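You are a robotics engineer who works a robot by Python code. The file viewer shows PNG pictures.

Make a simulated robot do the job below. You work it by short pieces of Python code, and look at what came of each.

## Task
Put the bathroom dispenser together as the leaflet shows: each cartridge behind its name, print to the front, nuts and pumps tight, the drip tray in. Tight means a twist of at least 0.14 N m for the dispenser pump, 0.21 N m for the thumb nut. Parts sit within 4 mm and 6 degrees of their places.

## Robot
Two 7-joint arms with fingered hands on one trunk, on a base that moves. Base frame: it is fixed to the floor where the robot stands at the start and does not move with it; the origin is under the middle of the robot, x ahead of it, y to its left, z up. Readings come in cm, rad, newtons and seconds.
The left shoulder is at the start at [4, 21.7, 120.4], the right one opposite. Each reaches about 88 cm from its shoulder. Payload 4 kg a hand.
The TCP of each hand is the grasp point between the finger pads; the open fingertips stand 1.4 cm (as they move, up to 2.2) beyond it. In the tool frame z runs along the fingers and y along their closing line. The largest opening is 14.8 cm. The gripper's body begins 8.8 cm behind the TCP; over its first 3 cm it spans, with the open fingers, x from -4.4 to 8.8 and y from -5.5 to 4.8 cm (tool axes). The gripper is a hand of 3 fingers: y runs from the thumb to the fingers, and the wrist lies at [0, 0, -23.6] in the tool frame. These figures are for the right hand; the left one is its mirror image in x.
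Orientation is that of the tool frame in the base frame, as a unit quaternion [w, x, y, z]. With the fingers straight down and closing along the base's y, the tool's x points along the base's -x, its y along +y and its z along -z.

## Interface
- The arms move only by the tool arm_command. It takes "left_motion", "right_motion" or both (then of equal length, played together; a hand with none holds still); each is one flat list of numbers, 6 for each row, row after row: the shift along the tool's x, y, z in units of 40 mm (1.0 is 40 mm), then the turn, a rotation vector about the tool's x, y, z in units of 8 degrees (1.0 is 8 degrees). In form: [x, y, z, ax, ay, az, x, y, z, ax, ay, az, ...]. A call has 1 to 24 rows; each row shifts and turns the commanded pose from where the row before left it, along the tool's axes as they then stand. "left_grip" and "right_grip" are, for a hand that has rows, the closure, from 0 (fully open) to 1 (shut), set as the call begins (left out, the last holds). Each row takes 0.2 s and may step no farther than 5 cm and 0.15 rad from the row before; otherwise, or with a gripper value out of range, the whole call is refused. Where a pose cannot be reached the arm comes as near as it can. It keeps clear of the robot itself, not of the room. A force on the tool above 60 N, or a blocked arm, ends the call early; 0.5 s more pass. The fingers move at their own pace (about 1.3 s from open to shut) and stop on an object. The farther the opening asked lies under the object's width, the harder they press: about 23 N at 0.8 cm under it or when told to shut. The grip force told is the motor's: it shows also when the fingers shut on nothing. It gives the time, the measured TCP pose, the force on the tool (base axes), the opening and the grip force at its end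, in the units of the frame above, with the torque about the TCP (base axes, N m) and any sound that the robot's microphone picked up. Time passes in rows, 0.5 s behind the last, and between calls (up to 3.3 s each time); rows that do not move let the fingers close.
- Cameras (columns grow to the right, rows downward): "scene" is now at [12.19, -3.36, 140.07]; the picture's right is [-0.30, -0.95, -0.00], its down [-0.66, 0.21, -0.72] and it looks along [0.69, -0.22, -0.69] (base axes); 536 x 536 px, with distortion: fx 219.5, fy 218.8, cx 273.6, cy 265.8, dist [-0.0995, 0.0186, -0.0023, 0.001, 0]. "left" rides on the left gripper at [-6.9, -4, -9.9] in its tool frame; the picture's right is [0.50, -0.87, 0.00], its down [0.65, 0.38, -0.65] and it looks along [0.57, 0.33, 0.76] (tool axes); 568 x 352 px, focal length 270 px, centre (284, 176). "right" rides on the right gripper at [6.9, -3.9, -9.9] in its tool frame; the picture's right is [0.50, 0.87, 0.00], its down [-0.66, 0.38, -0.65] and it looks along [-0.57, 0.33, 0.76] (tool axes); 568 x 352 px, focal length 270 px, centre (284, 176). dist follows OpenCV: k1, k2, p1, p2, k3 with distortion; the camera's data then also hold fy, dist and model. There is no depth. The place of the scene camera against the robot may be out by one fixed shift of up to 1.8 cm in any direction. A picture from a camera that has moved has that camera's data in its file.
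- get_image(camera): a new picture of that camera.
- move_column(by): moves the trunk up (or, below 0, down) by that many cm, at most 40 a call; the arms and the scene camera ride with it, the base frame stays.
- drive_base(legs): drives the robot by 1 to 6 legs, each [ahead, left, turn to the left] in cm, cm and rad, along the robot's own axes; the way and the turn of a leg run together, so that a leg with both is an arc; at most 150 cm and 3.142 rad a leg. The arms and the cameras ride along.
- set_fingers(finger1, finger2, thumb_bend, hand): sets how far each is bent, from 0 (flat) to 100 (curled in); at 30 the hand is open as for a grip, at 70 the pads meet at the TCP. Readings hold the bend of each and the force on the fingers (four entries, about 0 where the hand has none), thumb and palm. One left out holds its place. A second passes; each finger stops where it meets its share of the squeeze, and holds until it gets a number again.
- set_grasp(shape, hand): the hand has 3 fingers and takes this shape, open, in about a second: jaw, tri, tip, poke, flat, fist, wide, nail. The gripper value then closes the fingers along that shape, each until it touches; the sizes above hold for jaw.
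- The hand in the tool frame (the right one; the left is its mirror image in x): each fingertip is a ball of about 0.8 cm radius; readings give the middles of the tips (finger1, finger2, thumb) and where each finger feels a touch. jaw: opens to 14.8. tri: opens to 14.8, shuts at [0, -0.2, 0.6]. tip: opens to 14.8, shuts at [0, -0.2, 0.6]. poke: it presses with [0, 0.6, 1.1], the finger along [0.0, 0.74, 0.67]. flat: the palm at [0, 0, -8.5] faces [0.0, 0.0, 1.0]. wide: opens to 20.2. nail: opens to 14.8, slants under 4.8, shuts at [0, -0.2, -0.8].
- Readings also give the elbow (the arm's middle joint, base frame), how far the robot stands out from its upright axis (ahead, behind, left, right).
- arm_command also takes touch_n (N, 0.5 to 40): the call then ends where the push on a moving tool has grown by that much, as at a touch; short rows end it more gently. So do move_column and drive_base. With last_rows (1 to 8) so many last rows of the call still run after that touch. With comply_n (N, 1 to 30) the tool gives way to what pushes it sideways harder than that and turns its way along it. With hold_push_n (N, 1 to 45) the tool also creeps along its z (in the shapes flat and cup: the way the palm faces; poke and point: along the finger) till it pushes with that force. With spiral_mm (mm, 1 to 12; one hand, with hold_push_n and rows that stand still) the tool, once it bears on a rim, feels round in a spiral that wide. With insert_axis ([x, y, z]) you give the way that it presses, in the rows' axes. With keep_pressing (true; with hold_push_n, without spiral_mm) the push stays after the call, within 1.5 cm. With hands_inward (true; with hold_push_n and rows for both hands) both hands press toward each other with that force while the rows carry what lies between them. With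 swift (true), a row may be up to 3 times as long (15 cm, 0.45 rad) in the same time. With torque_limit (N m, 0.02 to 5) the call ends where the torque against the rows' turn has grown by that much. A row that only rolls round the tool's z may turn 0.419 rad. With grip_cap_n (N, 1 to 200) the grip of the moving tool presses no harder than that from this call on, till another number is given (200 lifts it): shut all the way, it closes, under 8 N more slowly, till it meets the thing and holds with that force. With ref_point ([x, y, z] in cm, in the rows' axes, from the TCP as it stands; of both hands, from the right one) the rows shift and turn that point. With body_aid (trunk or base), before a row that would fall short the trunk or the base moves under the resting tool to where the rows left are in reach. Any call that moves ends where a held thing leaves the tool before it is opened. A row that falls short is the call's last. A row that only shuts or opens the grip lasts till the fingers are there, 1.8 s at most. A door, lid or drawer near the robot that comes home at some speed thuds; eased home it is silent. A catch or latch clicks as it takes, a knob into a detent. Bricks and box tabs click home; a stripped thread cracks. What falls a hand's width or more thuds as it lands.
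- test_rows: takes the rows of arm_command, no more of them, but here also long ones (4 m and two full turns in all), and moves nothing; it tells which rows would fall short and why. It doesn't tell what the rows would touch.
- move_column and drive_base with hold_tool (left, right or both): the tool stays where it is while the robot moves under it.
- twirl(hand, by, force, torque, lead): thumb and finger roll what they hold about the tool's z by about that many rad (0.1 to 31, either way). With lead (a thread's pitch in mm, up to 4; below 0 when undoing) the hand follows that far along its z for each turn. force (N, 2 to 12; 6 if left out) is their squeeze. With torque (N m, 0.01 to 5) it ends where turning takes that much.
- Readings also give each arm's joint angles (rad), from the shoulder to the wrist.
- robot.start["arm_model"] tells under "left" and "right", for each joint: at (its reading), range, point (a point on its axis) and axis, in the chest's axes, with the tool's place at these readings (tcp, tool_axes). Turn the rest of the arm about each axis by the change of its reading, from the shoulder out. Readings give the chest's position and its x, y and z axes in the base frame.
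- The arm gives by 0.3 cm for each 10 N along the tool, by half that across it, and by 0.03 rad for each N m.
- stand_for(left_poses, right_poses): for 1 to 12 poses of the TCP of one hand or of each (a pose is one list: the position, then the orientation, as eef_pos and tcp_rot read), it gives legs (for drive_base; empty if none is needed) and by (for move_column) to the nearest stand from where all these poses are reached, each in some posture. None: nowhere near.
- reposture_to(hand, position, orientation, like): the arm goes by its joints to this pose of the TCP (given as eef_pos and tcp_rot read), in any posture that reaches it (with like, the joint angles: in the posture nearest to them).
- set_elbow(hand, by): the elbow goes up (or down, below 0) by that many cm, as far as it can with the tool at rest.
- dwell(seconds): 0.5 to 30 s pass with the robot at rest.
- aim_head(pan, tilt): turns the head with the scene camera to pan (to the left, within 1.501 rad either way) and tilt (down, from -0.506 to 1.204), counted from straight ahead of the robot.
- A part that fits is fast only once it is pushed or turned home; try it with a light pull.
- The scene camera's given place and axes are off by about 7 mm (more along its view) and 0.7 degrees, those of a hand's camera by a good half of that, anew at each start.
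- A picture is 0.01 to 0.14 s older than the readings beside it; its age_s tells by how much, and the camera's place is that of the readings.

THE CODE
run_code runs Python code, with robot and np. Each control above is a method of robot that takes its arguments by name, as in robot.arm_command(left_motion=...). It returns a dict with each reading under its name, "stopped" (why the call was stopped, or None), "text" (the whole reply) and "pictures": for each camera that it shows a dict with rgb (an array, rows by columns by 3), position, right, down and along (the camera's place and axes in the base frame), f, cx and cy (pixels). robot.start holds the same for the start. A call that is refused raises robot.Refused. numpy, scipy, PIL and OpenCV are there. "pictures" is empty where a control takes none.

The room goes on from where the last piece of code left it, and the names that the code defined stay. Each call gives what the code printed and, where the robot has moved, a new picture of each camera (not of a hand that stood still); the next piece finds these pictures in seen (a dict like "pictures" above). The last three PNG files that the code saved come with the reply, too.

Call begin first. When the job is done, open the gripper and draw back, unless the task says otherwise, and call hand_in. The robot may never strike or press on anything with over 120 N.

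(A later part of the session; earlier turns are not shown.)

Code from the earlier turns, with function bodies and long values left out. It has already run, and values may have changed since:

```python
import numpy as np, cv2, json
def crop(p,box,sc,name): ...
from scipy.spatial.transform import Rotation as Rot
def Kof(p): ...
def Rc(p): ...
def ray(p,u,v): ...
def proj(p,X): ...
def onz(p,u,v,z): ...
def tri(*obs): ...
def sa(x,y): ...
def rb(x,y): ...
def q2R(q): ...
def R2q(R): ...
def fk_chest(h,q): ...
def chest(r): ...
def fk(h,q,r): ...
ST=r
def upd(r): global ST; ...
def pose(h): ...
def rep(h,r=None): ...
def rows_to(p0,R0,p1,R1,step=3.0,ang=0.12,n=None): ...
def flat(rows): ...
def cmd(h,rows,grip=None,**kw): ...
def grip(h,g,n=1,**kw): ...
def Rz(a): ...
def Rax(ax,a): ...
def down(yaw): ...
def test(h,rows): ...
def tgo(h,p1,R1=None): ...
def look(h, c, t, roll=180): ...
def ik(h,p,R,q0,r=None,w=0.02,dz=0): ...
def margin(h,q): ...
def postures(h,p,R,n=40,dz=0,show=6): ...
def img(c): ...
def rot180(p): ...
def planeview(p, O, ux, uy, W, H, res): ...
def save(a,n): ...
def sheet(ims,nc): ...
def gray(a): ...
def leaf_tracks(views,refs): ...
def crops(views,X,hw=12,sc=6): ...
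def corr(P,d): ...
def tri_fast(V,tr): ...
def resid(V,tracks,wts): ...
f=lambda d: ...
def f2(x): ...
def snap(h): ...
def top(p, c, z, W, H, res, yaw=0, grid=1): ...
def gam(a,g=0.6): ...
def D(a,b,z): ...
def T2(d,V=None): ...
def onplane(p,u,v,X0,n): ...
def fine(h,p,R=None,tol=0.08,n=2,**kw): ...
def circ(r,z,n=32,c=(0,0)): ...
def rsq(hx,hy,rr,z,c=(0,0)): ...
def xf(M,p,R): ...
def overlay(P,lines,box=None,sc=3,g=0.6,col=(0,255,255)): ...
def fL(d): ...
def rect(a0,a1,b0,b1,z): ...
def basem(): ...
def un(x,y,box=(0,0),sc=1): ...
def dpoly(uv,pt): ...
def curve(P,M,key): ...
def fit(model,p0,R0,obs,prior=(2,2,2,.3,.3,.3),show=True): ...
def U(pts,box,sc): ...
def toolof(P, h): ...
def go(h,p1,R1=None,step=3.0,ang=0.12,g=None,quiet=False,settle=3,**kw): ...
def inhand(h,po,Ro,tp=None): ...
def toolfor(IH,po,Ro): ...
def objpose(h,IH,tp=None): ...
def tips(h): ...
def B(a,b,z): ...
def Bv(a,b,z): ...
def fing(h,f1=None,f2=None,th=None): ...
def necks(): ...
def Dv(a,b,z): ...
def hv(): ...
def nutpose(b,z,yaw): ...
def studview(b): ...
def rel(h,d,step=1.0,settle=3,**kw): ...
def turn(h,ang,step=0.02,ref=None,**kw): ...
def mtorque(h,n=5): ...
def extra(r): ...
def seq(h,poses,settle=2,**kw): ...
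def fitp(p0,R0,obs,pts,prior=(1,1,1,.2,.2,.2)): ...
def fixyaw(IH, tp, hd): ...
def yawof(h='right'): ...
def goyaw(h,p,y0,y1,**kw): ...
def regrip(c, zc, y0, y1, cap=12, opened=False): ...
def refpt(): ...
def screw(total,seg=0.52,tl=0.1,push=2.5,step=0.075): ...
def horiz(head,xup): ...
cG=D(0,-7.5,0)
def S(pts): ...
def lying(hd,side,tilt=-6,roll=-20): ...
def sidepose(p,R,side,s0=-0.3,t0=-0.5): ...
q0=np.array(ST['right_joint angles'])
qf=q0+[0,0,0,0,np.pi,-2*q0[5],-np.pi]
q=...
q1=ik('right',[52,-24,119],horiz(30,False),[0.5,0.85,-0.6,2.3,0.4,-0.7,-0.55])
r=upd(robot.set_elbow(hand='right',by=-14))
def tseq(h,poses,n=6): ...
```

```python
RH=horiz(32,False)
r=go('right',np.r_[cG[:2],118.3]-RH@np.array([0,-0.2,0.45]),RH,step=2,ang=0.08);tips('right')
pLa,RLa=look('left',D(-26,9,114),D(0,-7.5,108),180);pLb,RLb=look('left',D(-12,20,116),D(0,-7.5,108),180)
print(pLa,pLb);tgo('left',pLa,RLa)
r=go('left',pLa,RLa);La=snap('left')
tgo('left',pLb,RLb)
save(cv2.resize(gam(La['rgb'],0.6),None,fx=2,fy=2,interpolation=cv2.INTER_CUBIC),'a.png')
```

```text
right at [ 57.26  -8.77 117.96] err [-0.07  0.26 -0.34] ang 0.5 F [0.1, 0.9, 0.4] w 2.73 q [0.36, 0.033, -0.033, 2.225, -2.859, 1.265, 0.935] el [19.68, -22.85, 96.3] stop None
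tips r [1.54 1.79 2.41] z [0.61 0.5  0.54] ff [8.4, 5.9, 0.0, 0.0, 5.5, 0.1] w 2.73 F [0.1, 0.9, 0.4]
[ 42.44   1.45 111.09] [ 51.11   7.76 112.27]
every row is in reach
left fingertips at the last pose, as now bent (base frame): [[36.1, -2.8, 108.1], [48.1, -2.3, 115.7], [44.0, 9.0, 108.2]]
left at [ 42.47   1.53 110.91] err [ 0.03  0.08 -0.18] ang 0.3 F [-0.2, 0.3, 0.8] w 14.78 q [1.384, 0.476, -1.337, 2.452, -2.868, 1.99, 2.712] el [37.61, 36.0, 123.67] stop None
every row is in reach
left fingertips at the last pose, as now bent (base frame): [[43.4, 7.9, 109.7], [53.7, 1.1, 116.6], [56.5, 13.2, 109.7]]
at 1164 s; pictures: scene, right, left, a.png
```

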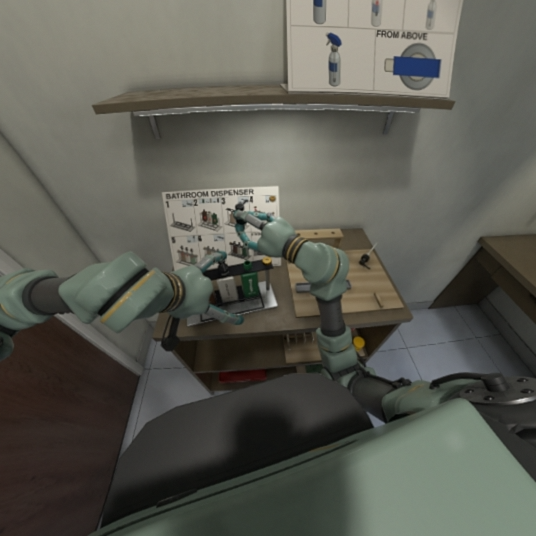

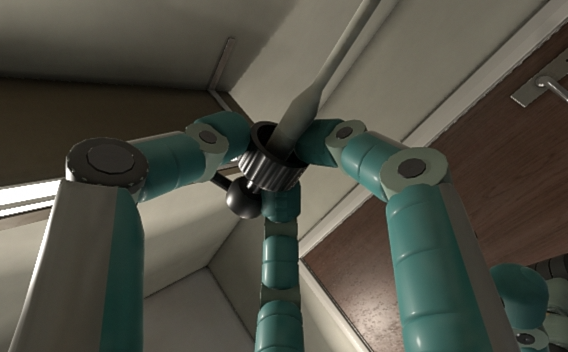

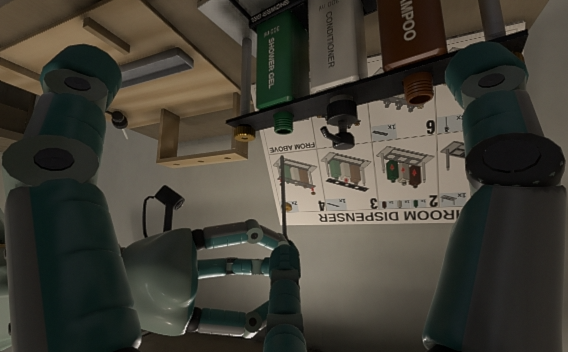

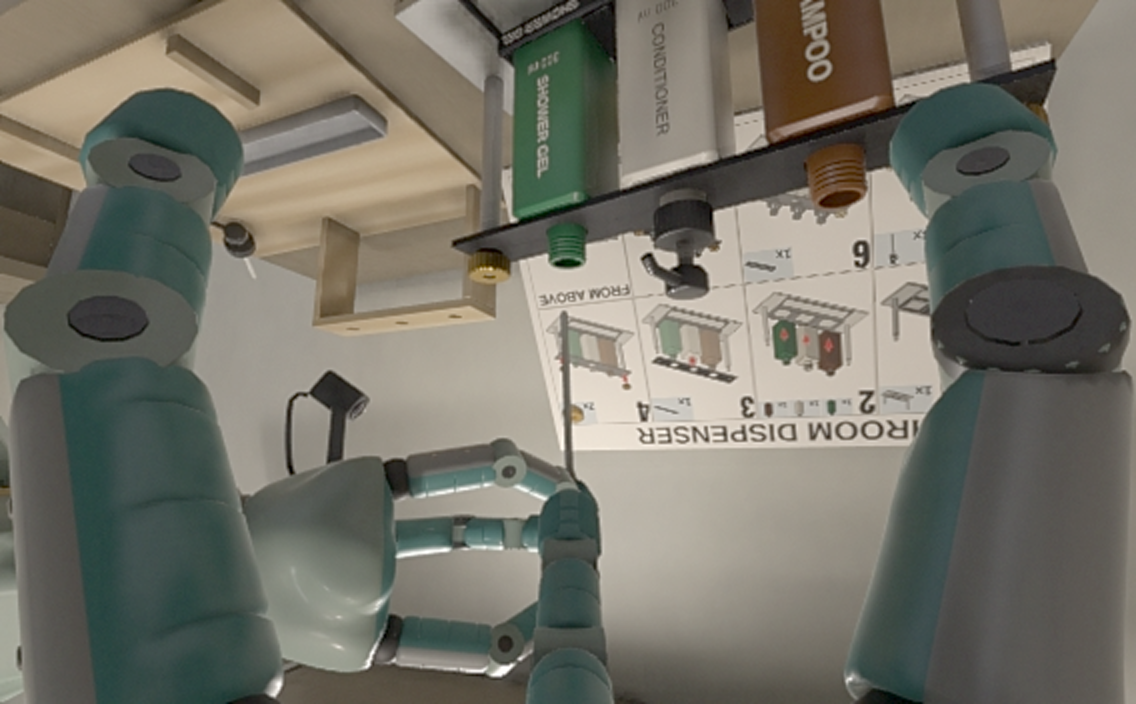

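```python
pLb,RLb=look('left',D(-6,23,117),D(0,-7.5,109),180);print(pLb);tgo('left',pLb,RLb)
r=seq('left',[([46,13,113],Rot.from_matrix([RLa,RLb]).mean().as_matrix()),(pLb,RLb)],settle=4);Lb=snap('left')
ba=(250,100,330,250);bb=(244,80,324,230)
save(np.hstack([overlay(La,[],ba,7),overlay(Lb,[],bb,7)]),'a.png')
```

```text
[ 54.69   9.85 113.37]
every row is in reach
left fingertips at the last pose, as now bent (base frame): [[47.2, 11.6, 110.8], [55.8, 2.8, 117.8], [61.2, 14.0, 110.8]]
left at [ 54.43   9.75 113.85] err [-0.26 -0.1   0.48] ang 0.4 F [-0.4, 0.0, 0.5] T [0.03, -0.04, 0.02] q [1.4, 0.691, -1.162, 1.681, -1.883, 1.58, 1.178] stop None
at 1166 s; pictures: scene, right, left, a.png
```

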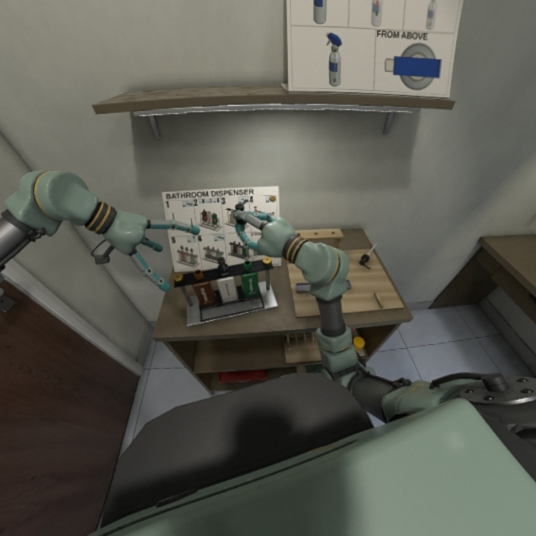

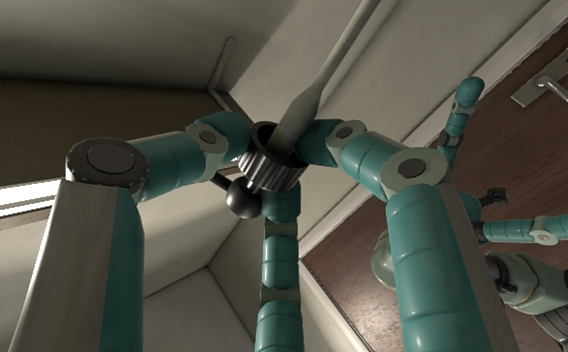

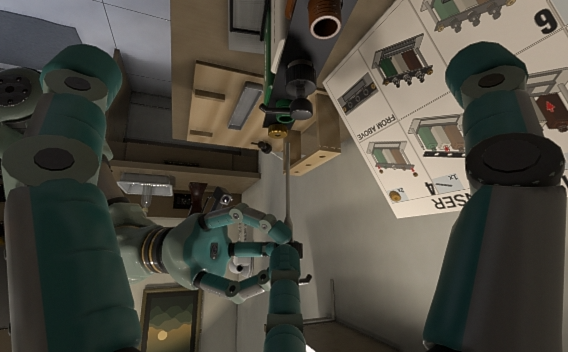

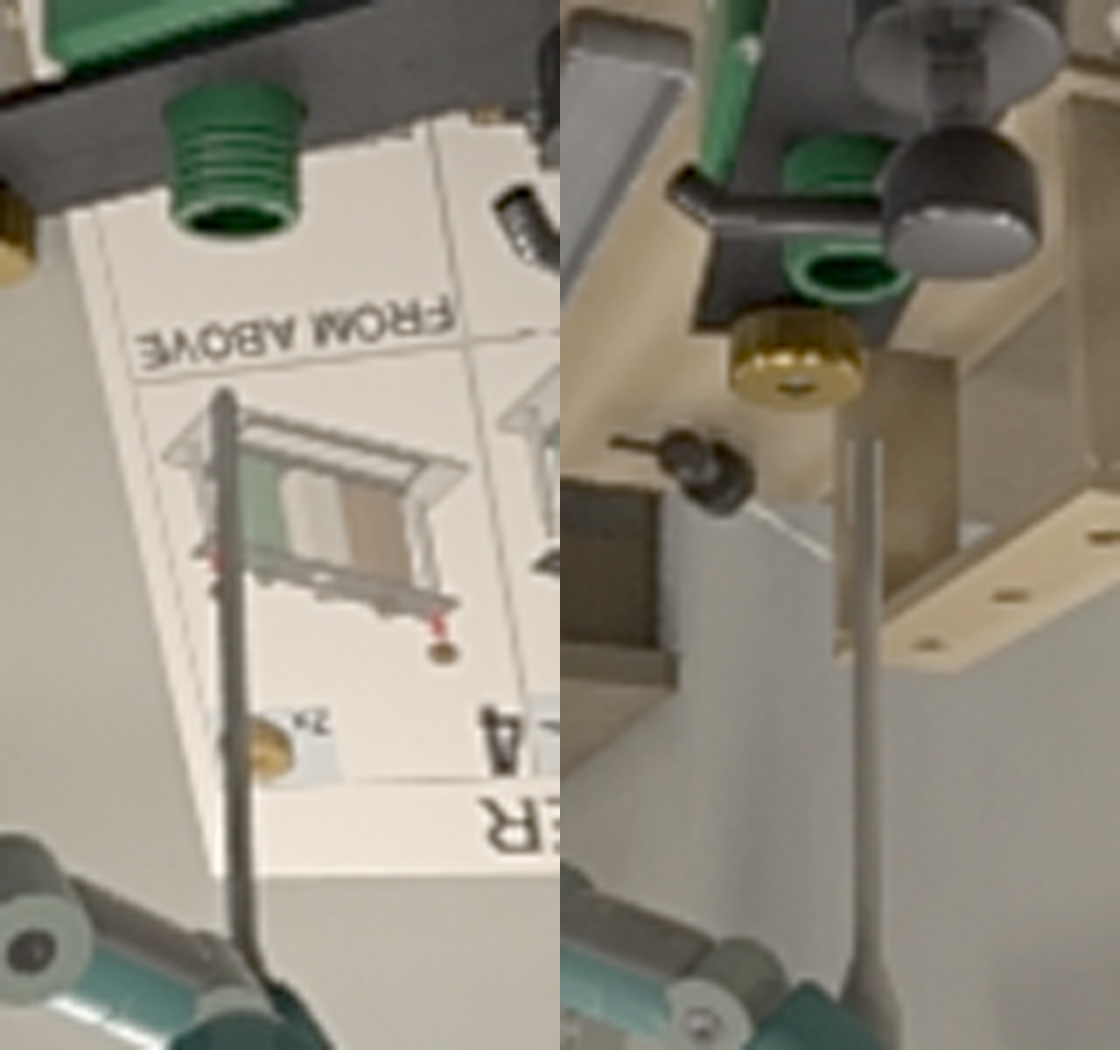

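```python
def TT(a,b): return tri((La,*un(*a,ba,7)),(Lb,*un(b[0]-560,b[1],bb,7)))
tip,e=TT((225,392),(866,435));print('tip',tip,e)
nk,e=TT((235,219),(851,272));print('neck',nk,e,'nominal',cG)
up,e=TT((244,930),(867,930));print('upper',up,e,'lean',(up-tip)/(up-tip)[2])
print(pose('right')[0])
tseq('right',[(pose('right')[0]+[0,0,-13],RH)],n=13)
```

```text
tip [ 57.99  -9.15 105.1 ] [0.03 0.03]
neck [ 57.66  -8.7  102.17] [0.04 0.04] nominal [57.82 -8.96  0.  ]
upper [ 57.81  -8.7  114.03] [0.08 0.08] lean [-0.02  0.05  1.  ]
[ 57.27  -8.79 117.94]
every row is in reach
right fingertips at the last pose, as now bent (base frame): [[57.4, -8.0, 103.7], [57.2, -8.0, 106.5], [59.0, -10.8, 105.1]]
at 1166 s; pictures: scene
```

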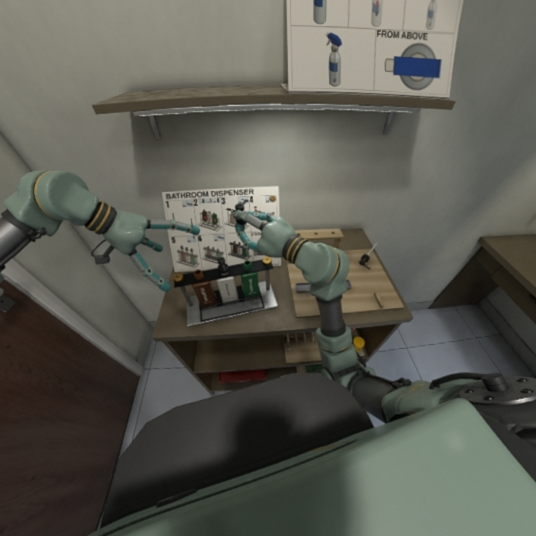

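```python
u=(up-tip)/np.linalg.norm(up-tip);col=tip+12.85*u
p,R=pose('right');IHt=R.T@(tip-p);IHu=R.T@u;print(IHt,IHu,R.T@(col-p))
dR=Rot.align_vectors([[0,0,1.]],[u])[0].as_matrix();RH2=dR@R
def tipat(z,nk=nk): return np.r_[nk[:2],z]-RH2@IHt
r=go('right',tipat(103.0),RH2,step=0.5,touch_n=2)
Lb=snap('left');p,R=pose('right');print('tip now',p+R@IHt,R@IHu)
L=[np.array([p+R@IHt,p+R@(IHt+9*IHu)]),np.array([np.r_[nk[:2],100],np.r_[nk[:2],112]])]
save(np.hstack([overlay(Lb,[],bb,7),overlay(Lb,L,bb,7)]),'a.png')
```

```text
[12.84 -0.7   0.39] [-1.    0.05  0.01] [ 0.01 -0.    0.55]
right at [ 57.09  -9.13 116.04] err [-0.11 -0.13  0.18] ang 0.4 F [-0.5, 0.8, -0.3] w 2.73 q [0.307, 0.01, -0.007, 2.203, -2.806, 1.206, 0.927] el [17.81, -22.07, 95.44] stop None
tip now [ 57.55  -8.86 103.18] [0. 0. 1.]
at 1169 s; pictures: scene, right, a.png
```

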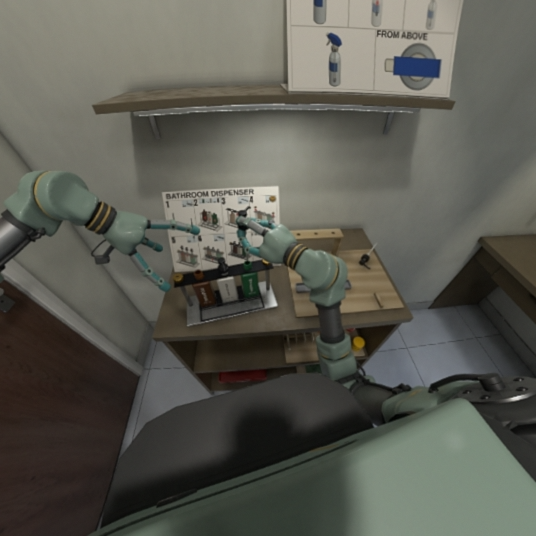

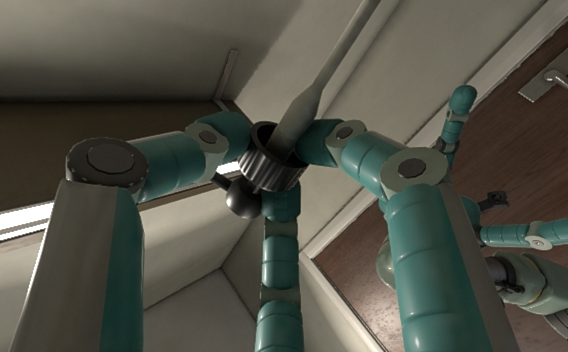

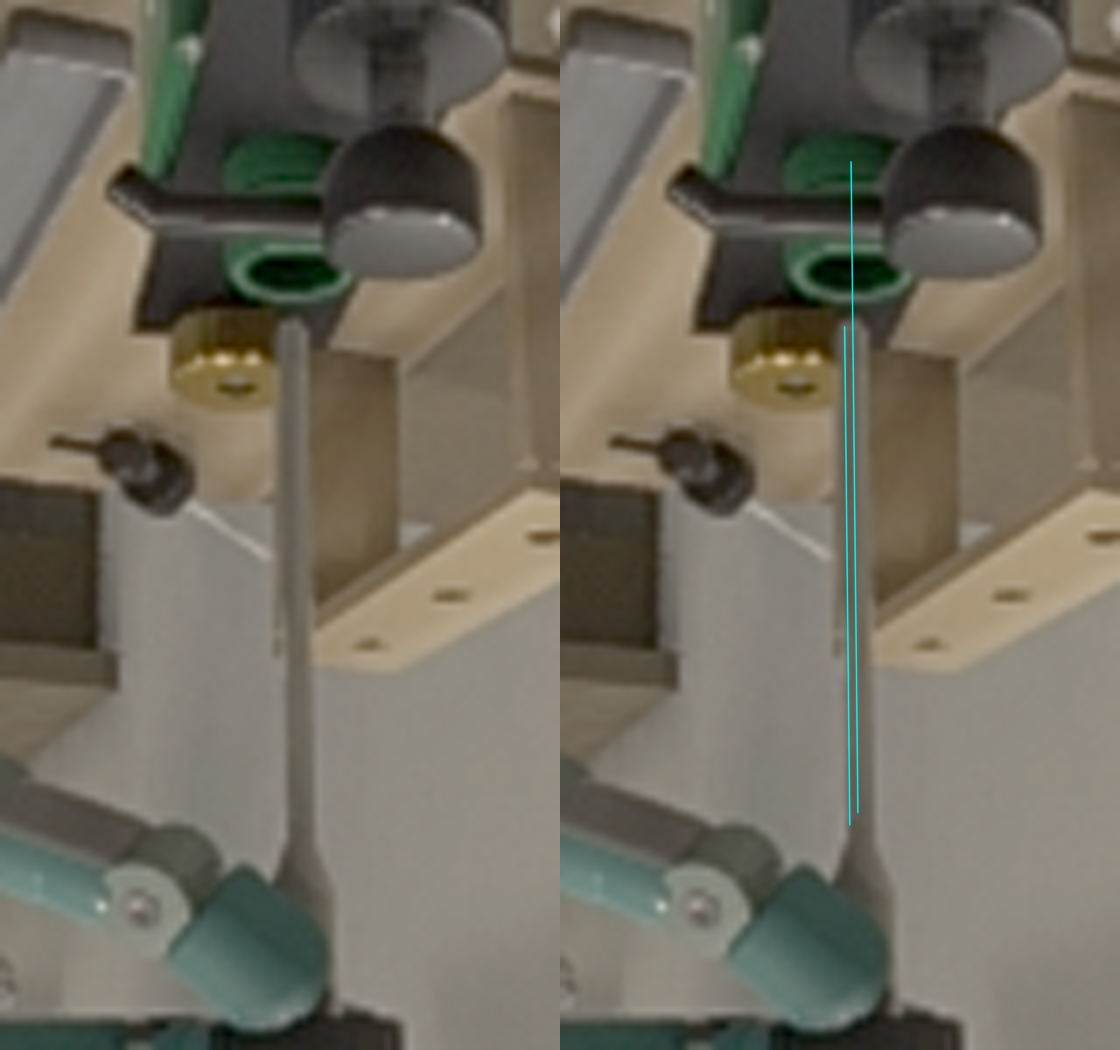

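```python
r=go('right',tipat(100.3),RH2,step=0.4,touch_n=1.8);tips('right')
Lb1=snap('left');Q=snap('right')
save(np.hstack([overlay(Lb1,[],bb,7),cv2.resize(gam(Q['rgb'][0:240,220:380],0.6),(700,1050))]),'a.png')
```

```text
right at [ 57.33  -8.99 113.15] err [ 0.13  0.01 -0.01] ang 0.2 F [-0.2, 0.2, 0.3] w 2.73 q [0.257, 0.009, -0.003, 2.145, -2.719, 1.115, 0.866] el [16.2, -21.98, 94.45] stop None
tips r [1.54 1.79 2.41] z [0.61 0.5  0.54] ff [8.6, 6.1, 0.0, 0.1, 5.5, 0.0] w 2.73 F [-0.2, 0.2, 0.3]
at 1171 s; pictures: scene, right, a.png
```

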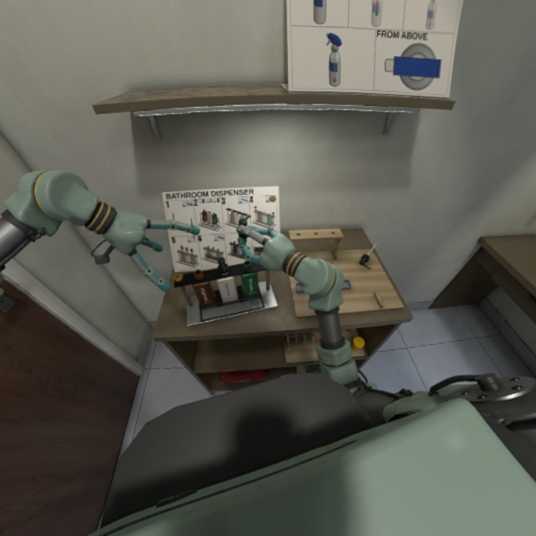

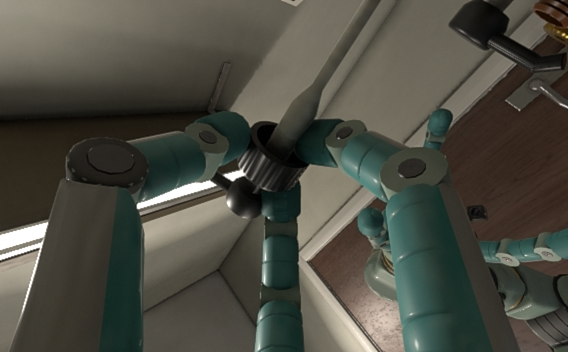

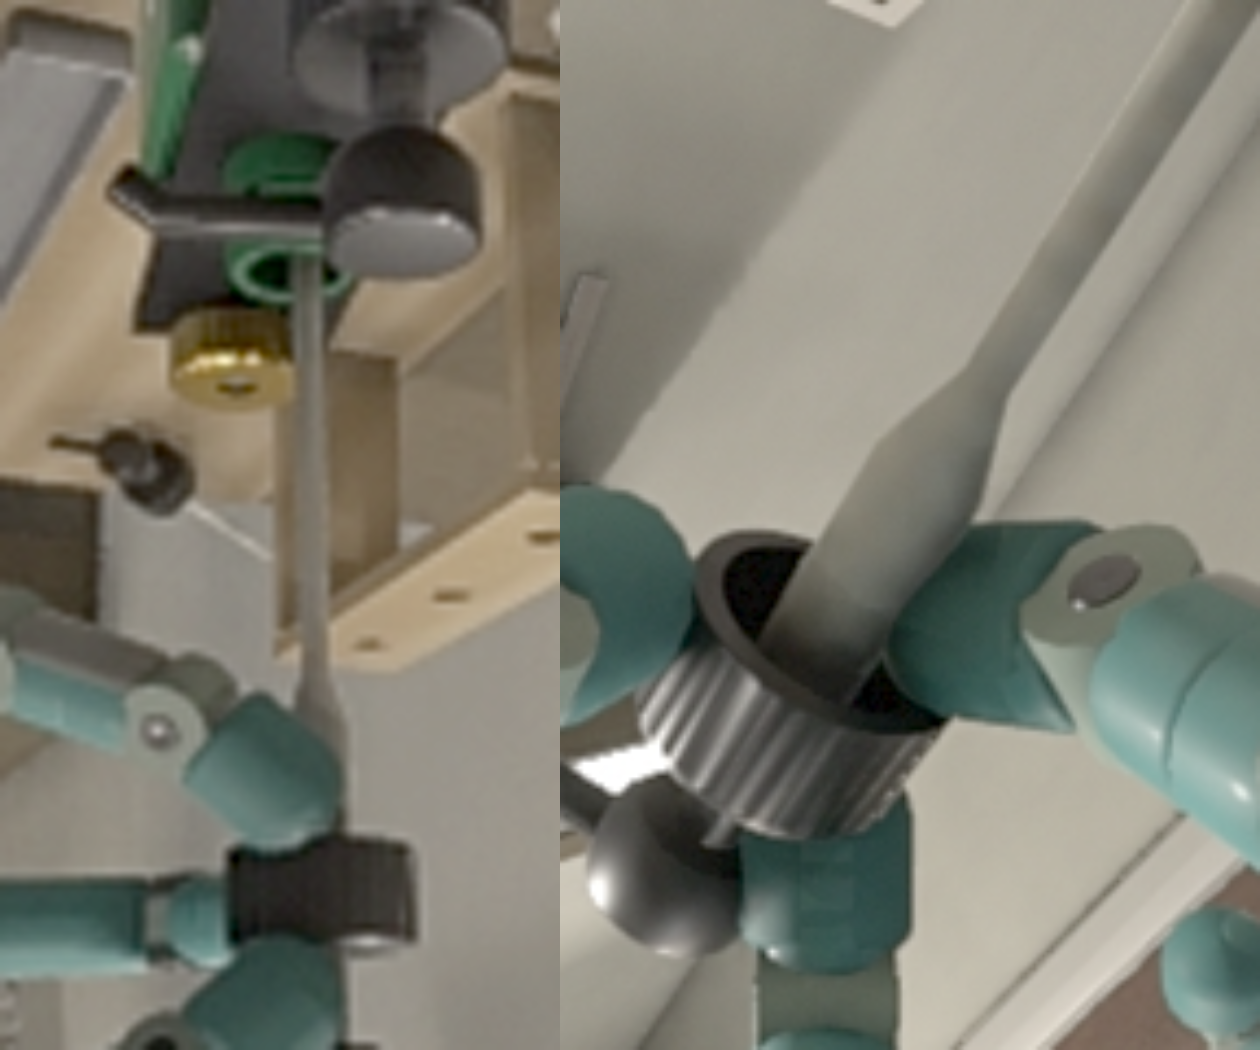

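```python
nk2=nk+[-0.15,0,0]
r=go('right',tipat(94.5,nk2),RH2,step=0.6,touch_n=2.0);tips('right')
if not r['stopped']: r=go('right',tipat(92.4,nk2),RH2,step=0.3,touch_n=2.0);tips('right')
Lb1=snap('left');Q=snap('right')
save(np.hstack([overlay(Lb1,[],bb,7),cv2.resize(gam(Q['rgb'][0:240,220:380],0.6),(700,1050))]),'a.png')
```

```text
right at [ 57.04  -9.08 107.29] err [-0.01 -0.08 -0.07] ang 0.3 F [0.3, 0.4, -0.4] w 2.73 q [0.15, 0.007, -0.003, 2.035, -2.525, 0.923, 0.717] el [12.39, -21.88, 93.54] stop None
tips r [1.54 1.79 2.41] z [0.61 0.5  0.54] ff [8.6, 6.2, 0.0, 0.0, 5.5, 0.0] w 2.73 F [0.3, 0.4, -0.4]
right at [ 57.09  -9.12 105.3 ] err [ 0.04 -0.12  0.04] ang 0.3 F [0.3, -0.2, -0.4] w 2.68 q [0.124, 0.012, -0.009, 1.988, -2.454, 0.864, 0.661] el [11.45, -22.04, 93.32] stop None
tips r [1.54 1.79 2.41] z [0.61 0.5  0.54] ff [8.4, 6.1, 0.1, 0.0, 4.6, 0.0] w 2.68 F [0.3, -0.2, -0.4]
at 1177 s; pictures: scene, right, a.png
```

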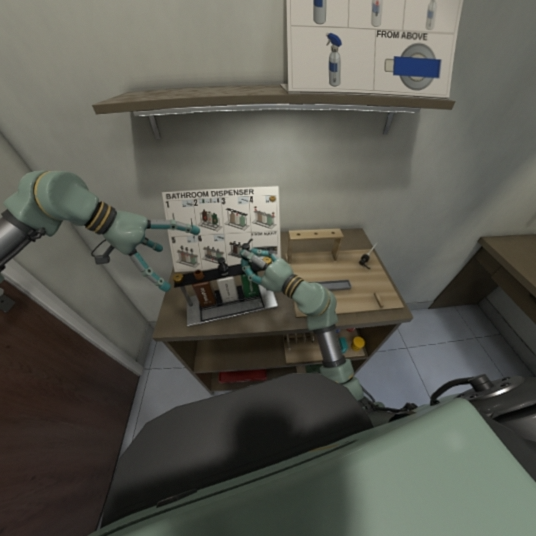

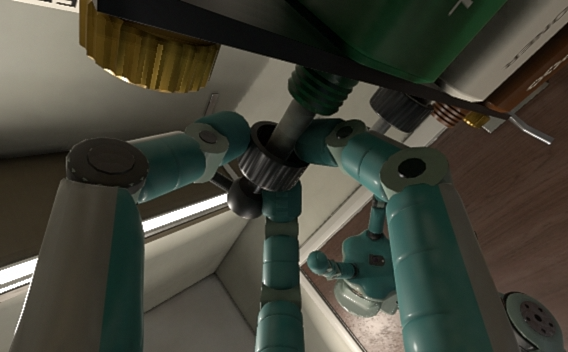

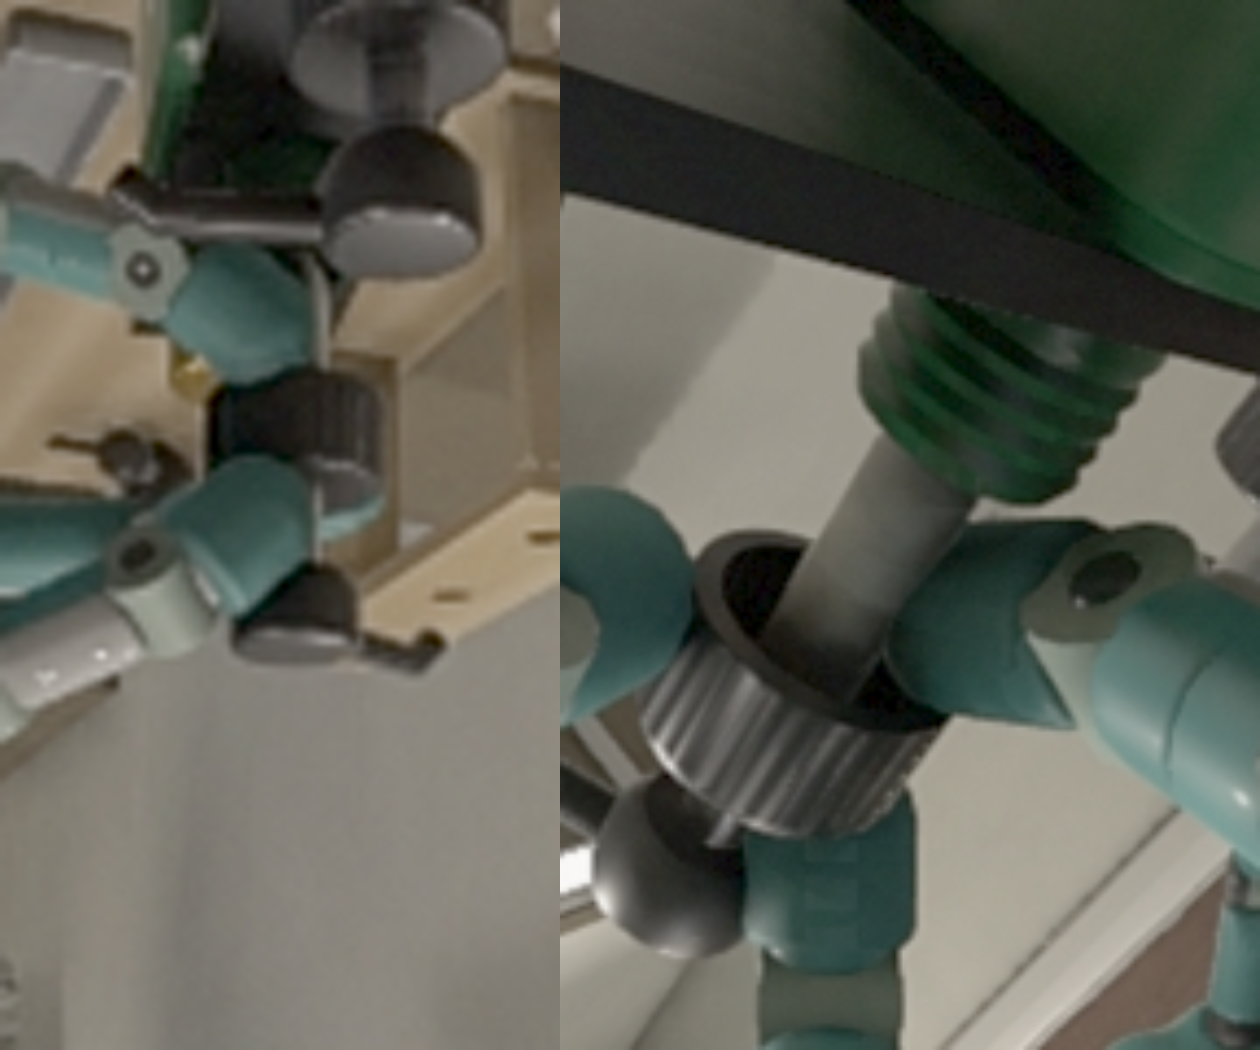

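```python
print(ST['right_bend'])
r=fing('right',th=38)
R=pose('right')[1]
r=rel('right',R@np.array([0,1.3,-0.8]),step=0.12,touch_n=3)
Lb1=snap('left');Q=snap('right')
save(np.hstack([overlay(Lb1,[],bb,7),cv2.resize(gam(Q['rgb'][0:240,220:380],0.6),(700,1050))]),'a.png')
```

```text
[66.0, 65.0, 61.0]
tips r [1.56 1.79 4.43] z [0.51 0.49 0.93] ff [4.2, 3.7, 0.1, 0.1, 0.0, 0.1] w 3.9 F [0.9, 0.2, -0.2]
   bend [66.0, 66.0, 54.0] touch [[1.01, 0.59, 0.64], [-0.92, 0.73, 0.43], None]
right at [ 55.69  -8.43 105.41] moved [-1.41  0.69  0.09] F [0.7, -0.3, -0.2] T [0.02, -0.01, -0.03] stop None
at 1181 s; pictures: scene, right, a.png
```

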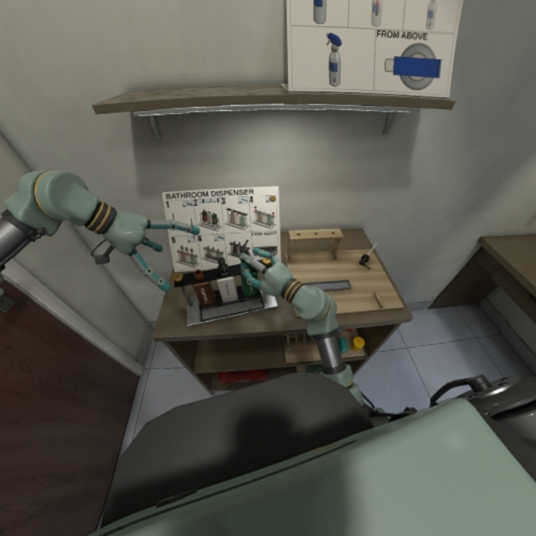

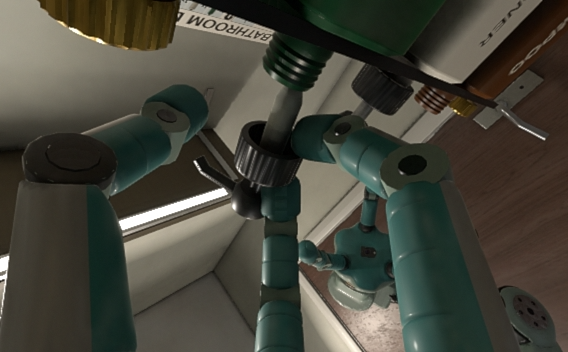

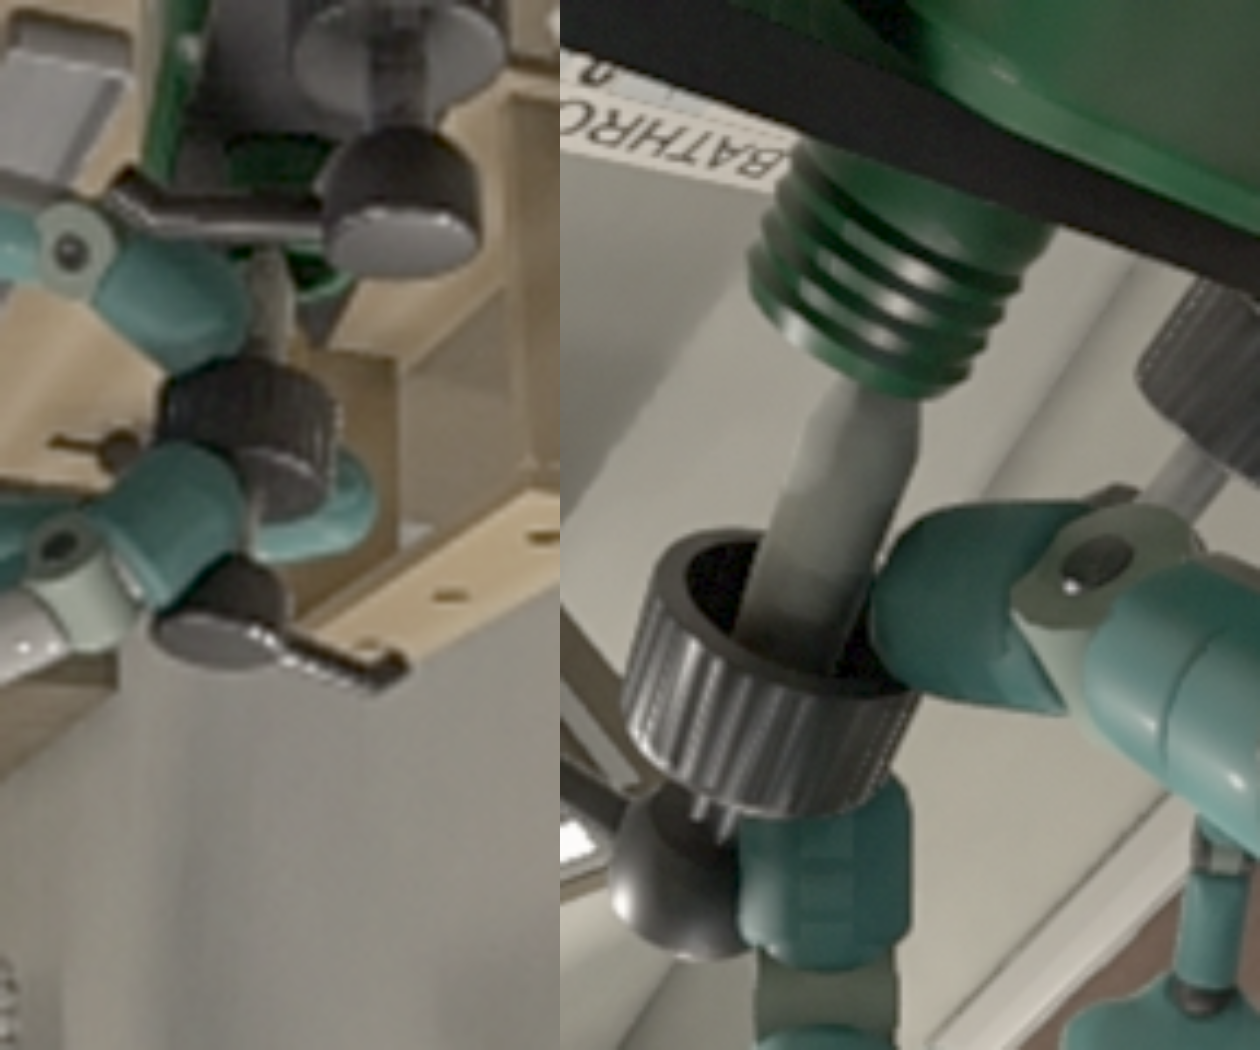

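```python
r=go('right',tipat(92.2,nk2)+R@np.array([0,0.15,0]),RH2,step=0.15,touch_n=3);tips('right')
r=fing('right',f2=55,th=45)
Lb1=snap('left');Q=snap('right')
save(np.hstack([overlay(Lb1,[],bb,7),cv2.resize(gam(Q['rgb'][0:240,220:380],0.6),(700,1050))]),'a.png')
```

```text
right at [ 56.97  -8.72 104.89] err [-0.    0.15 -0.17] ang 0.5 F [0.2, 0.0, 0.1] w 3.9 q [0.117, 0.0, -0.009, 1.99, -2.47, 0.862, 0.663] el [11.21, -21.48, 93.47] stop None
tips r [1.61 1.87 4.45] z [0.56 0.44 0.87] ff [3.7, 3.2, 0.0, 0.0, 0.0, 0.1] w 3.9 F [0.2, 0.0, 0.1]
tips r [1.62 2.5  5.37] z [0.6  0.5  0.59] ff [0.2, 0.1, 0.0, 0.1, 0.0, 0.0] w 4.82 F [-0.4, -0.7, 0.6]
   bend [65.0, 61.0, 45.0] touch None
at 1186 s; pictures: scene, right, a.png
```

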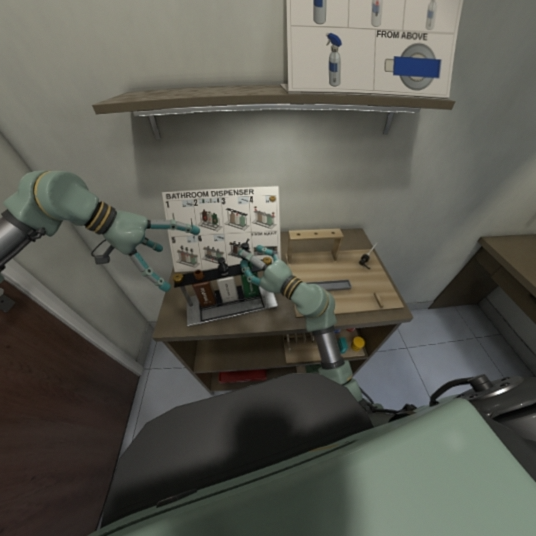

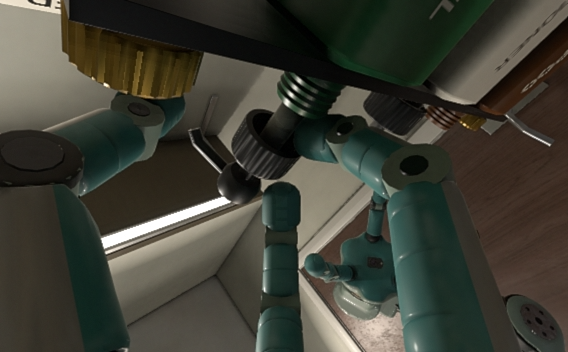

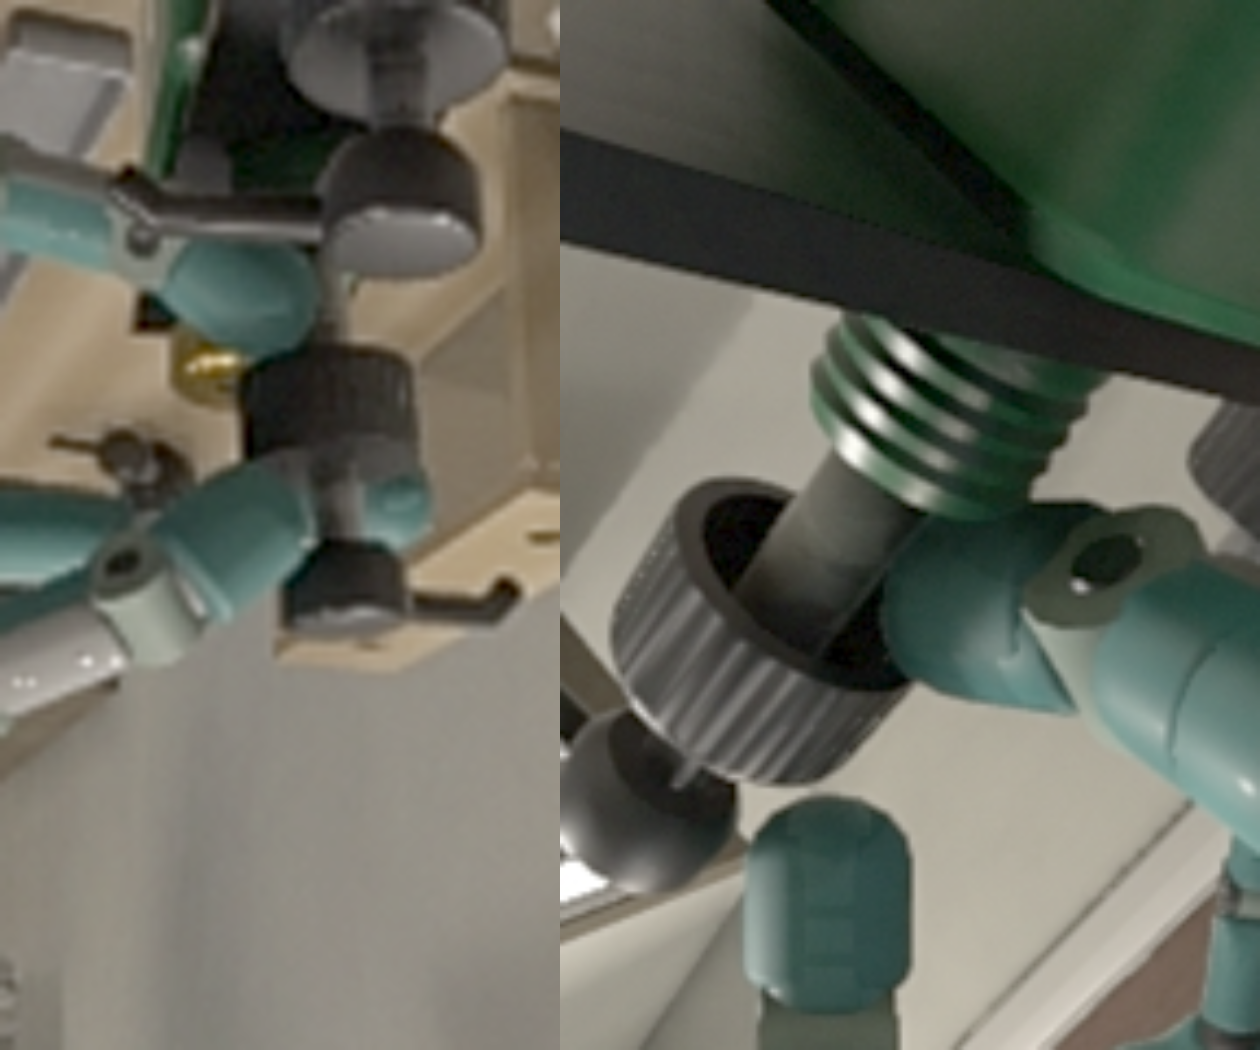

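```python
r=rel('right',R@np.array([0,1.2,-0.9]),step=0.12,touch_n=3)
Lb1=snap('left');Q=snap('right')
save(np.hstack([overlay(Lb1,[],bb,7),cv2.resize(gam(Q['rgb'][0:240,200:360],0.6),(700,1050))]),'a.png')
```

```text
right at [ 55.62  -8.44 104.89] moved [-1.35  0.27  0.  ] F [0.0, -0.2, 0.5] T [0.01, -0.03, 0.0] stop None
at 1189 s; pictures: scene, right, a.png
```

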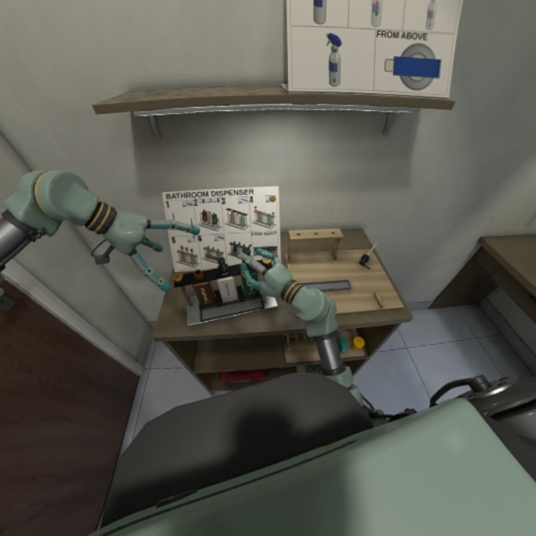

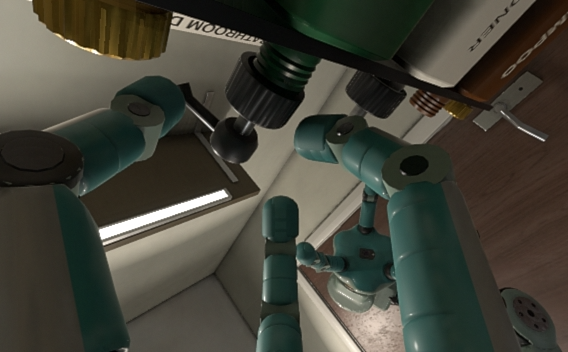

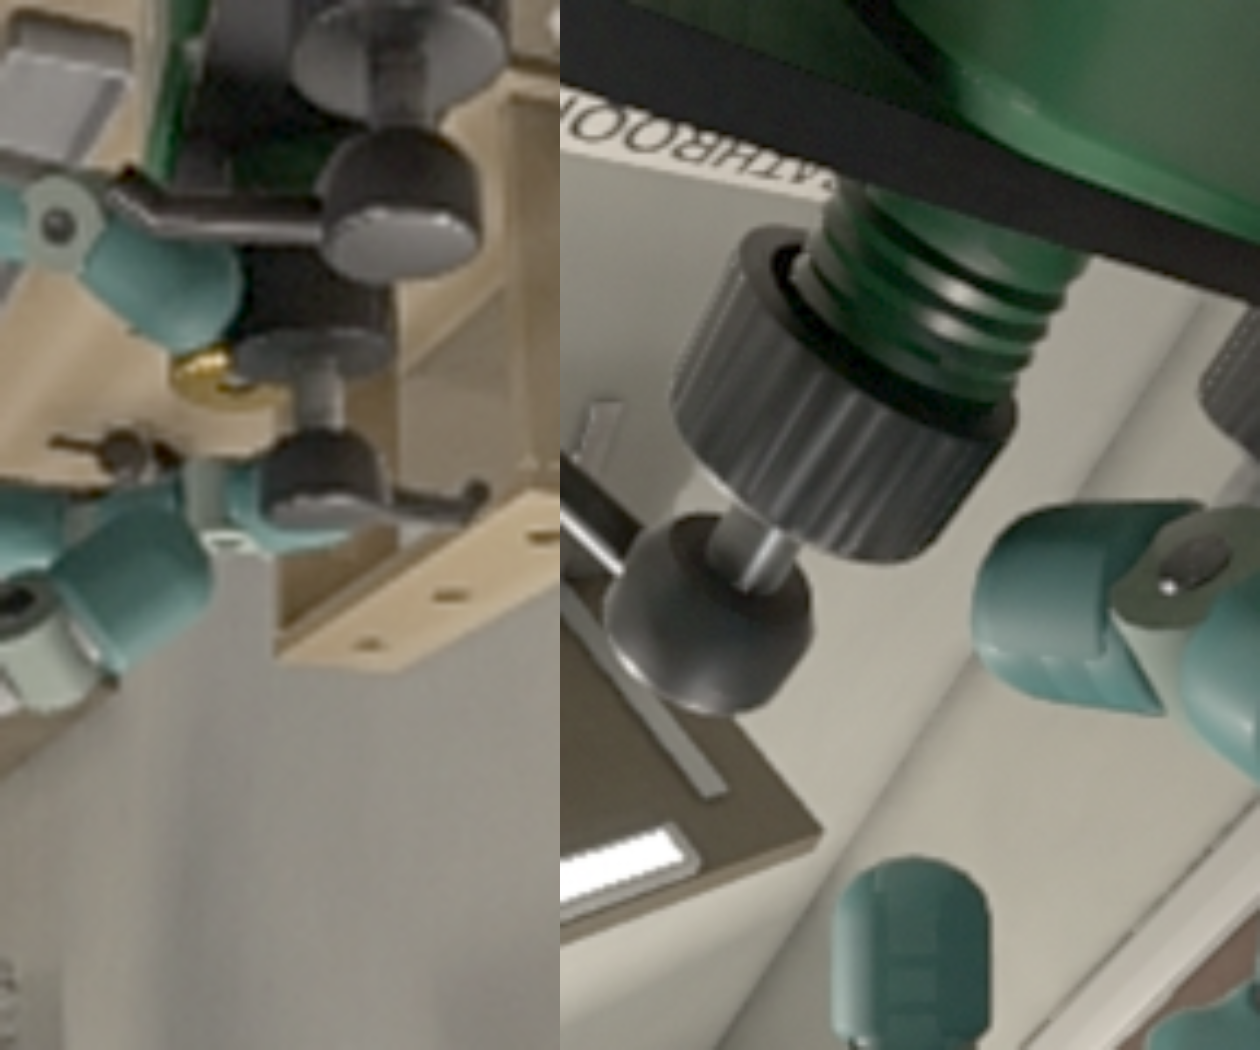

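```python
r=rel('right',R@np.array([0,0,-4.5]),step=0.6,touch_n=3)
r=go('right',[50,-14,113],RH,step=1.5,touch_n=4)
r=go('right',[52,-26,118],horiz(35,False),step=3)
r=upd(robot.set_elbow(hand='right',by=14));print(r['right_joint angles'],r['right_elbow']);extra(r)
grip('right',0.5,grip_cap_n=20)
tgo('right',[46,-40,108],down(45))
```

```text
right at [ 51.9  -10.65 104.92] moved [-3.72 -2.21  0.03] F [-0.8, -0.1, 0.2] T [0.02, 0.01, -0.03] stop None
right at [ 49.9  -14.13 113.12] err [-0.1  -0.13  0.12] ang 0.4 F [0.0, 0.0, -0.5] w 4.83 q [0.084, 0.129, 0.105, 2.388, -2.639, 1.178, 0.871] el [9.84, -26.48, 93.44] stop None
right at [ 52.13 -26.13 117.99] err [ 0.13 -0.13 -0.01] ang 0.6 F [-0.3, -0.1, -0.4] w 4.83 q [0.229, 0.421, 0.361, 2.203, -2.215, 1.271, 0.798] el [13.88, -37.21, 97.35] stop None
[0.134, 1.07, -0.14, 2.203, -2.14, 0.337, 1.559] [9.17, -53.53, 111.41]
every row is in reach
right fingertips at the last pose, as now bent (base frame): [[41.5, -41.1, 107.3], [47.0, -35.6, 107.3], [49.0, -43.1, 107.3]]
at 1202 s; pictures: scene, right
```

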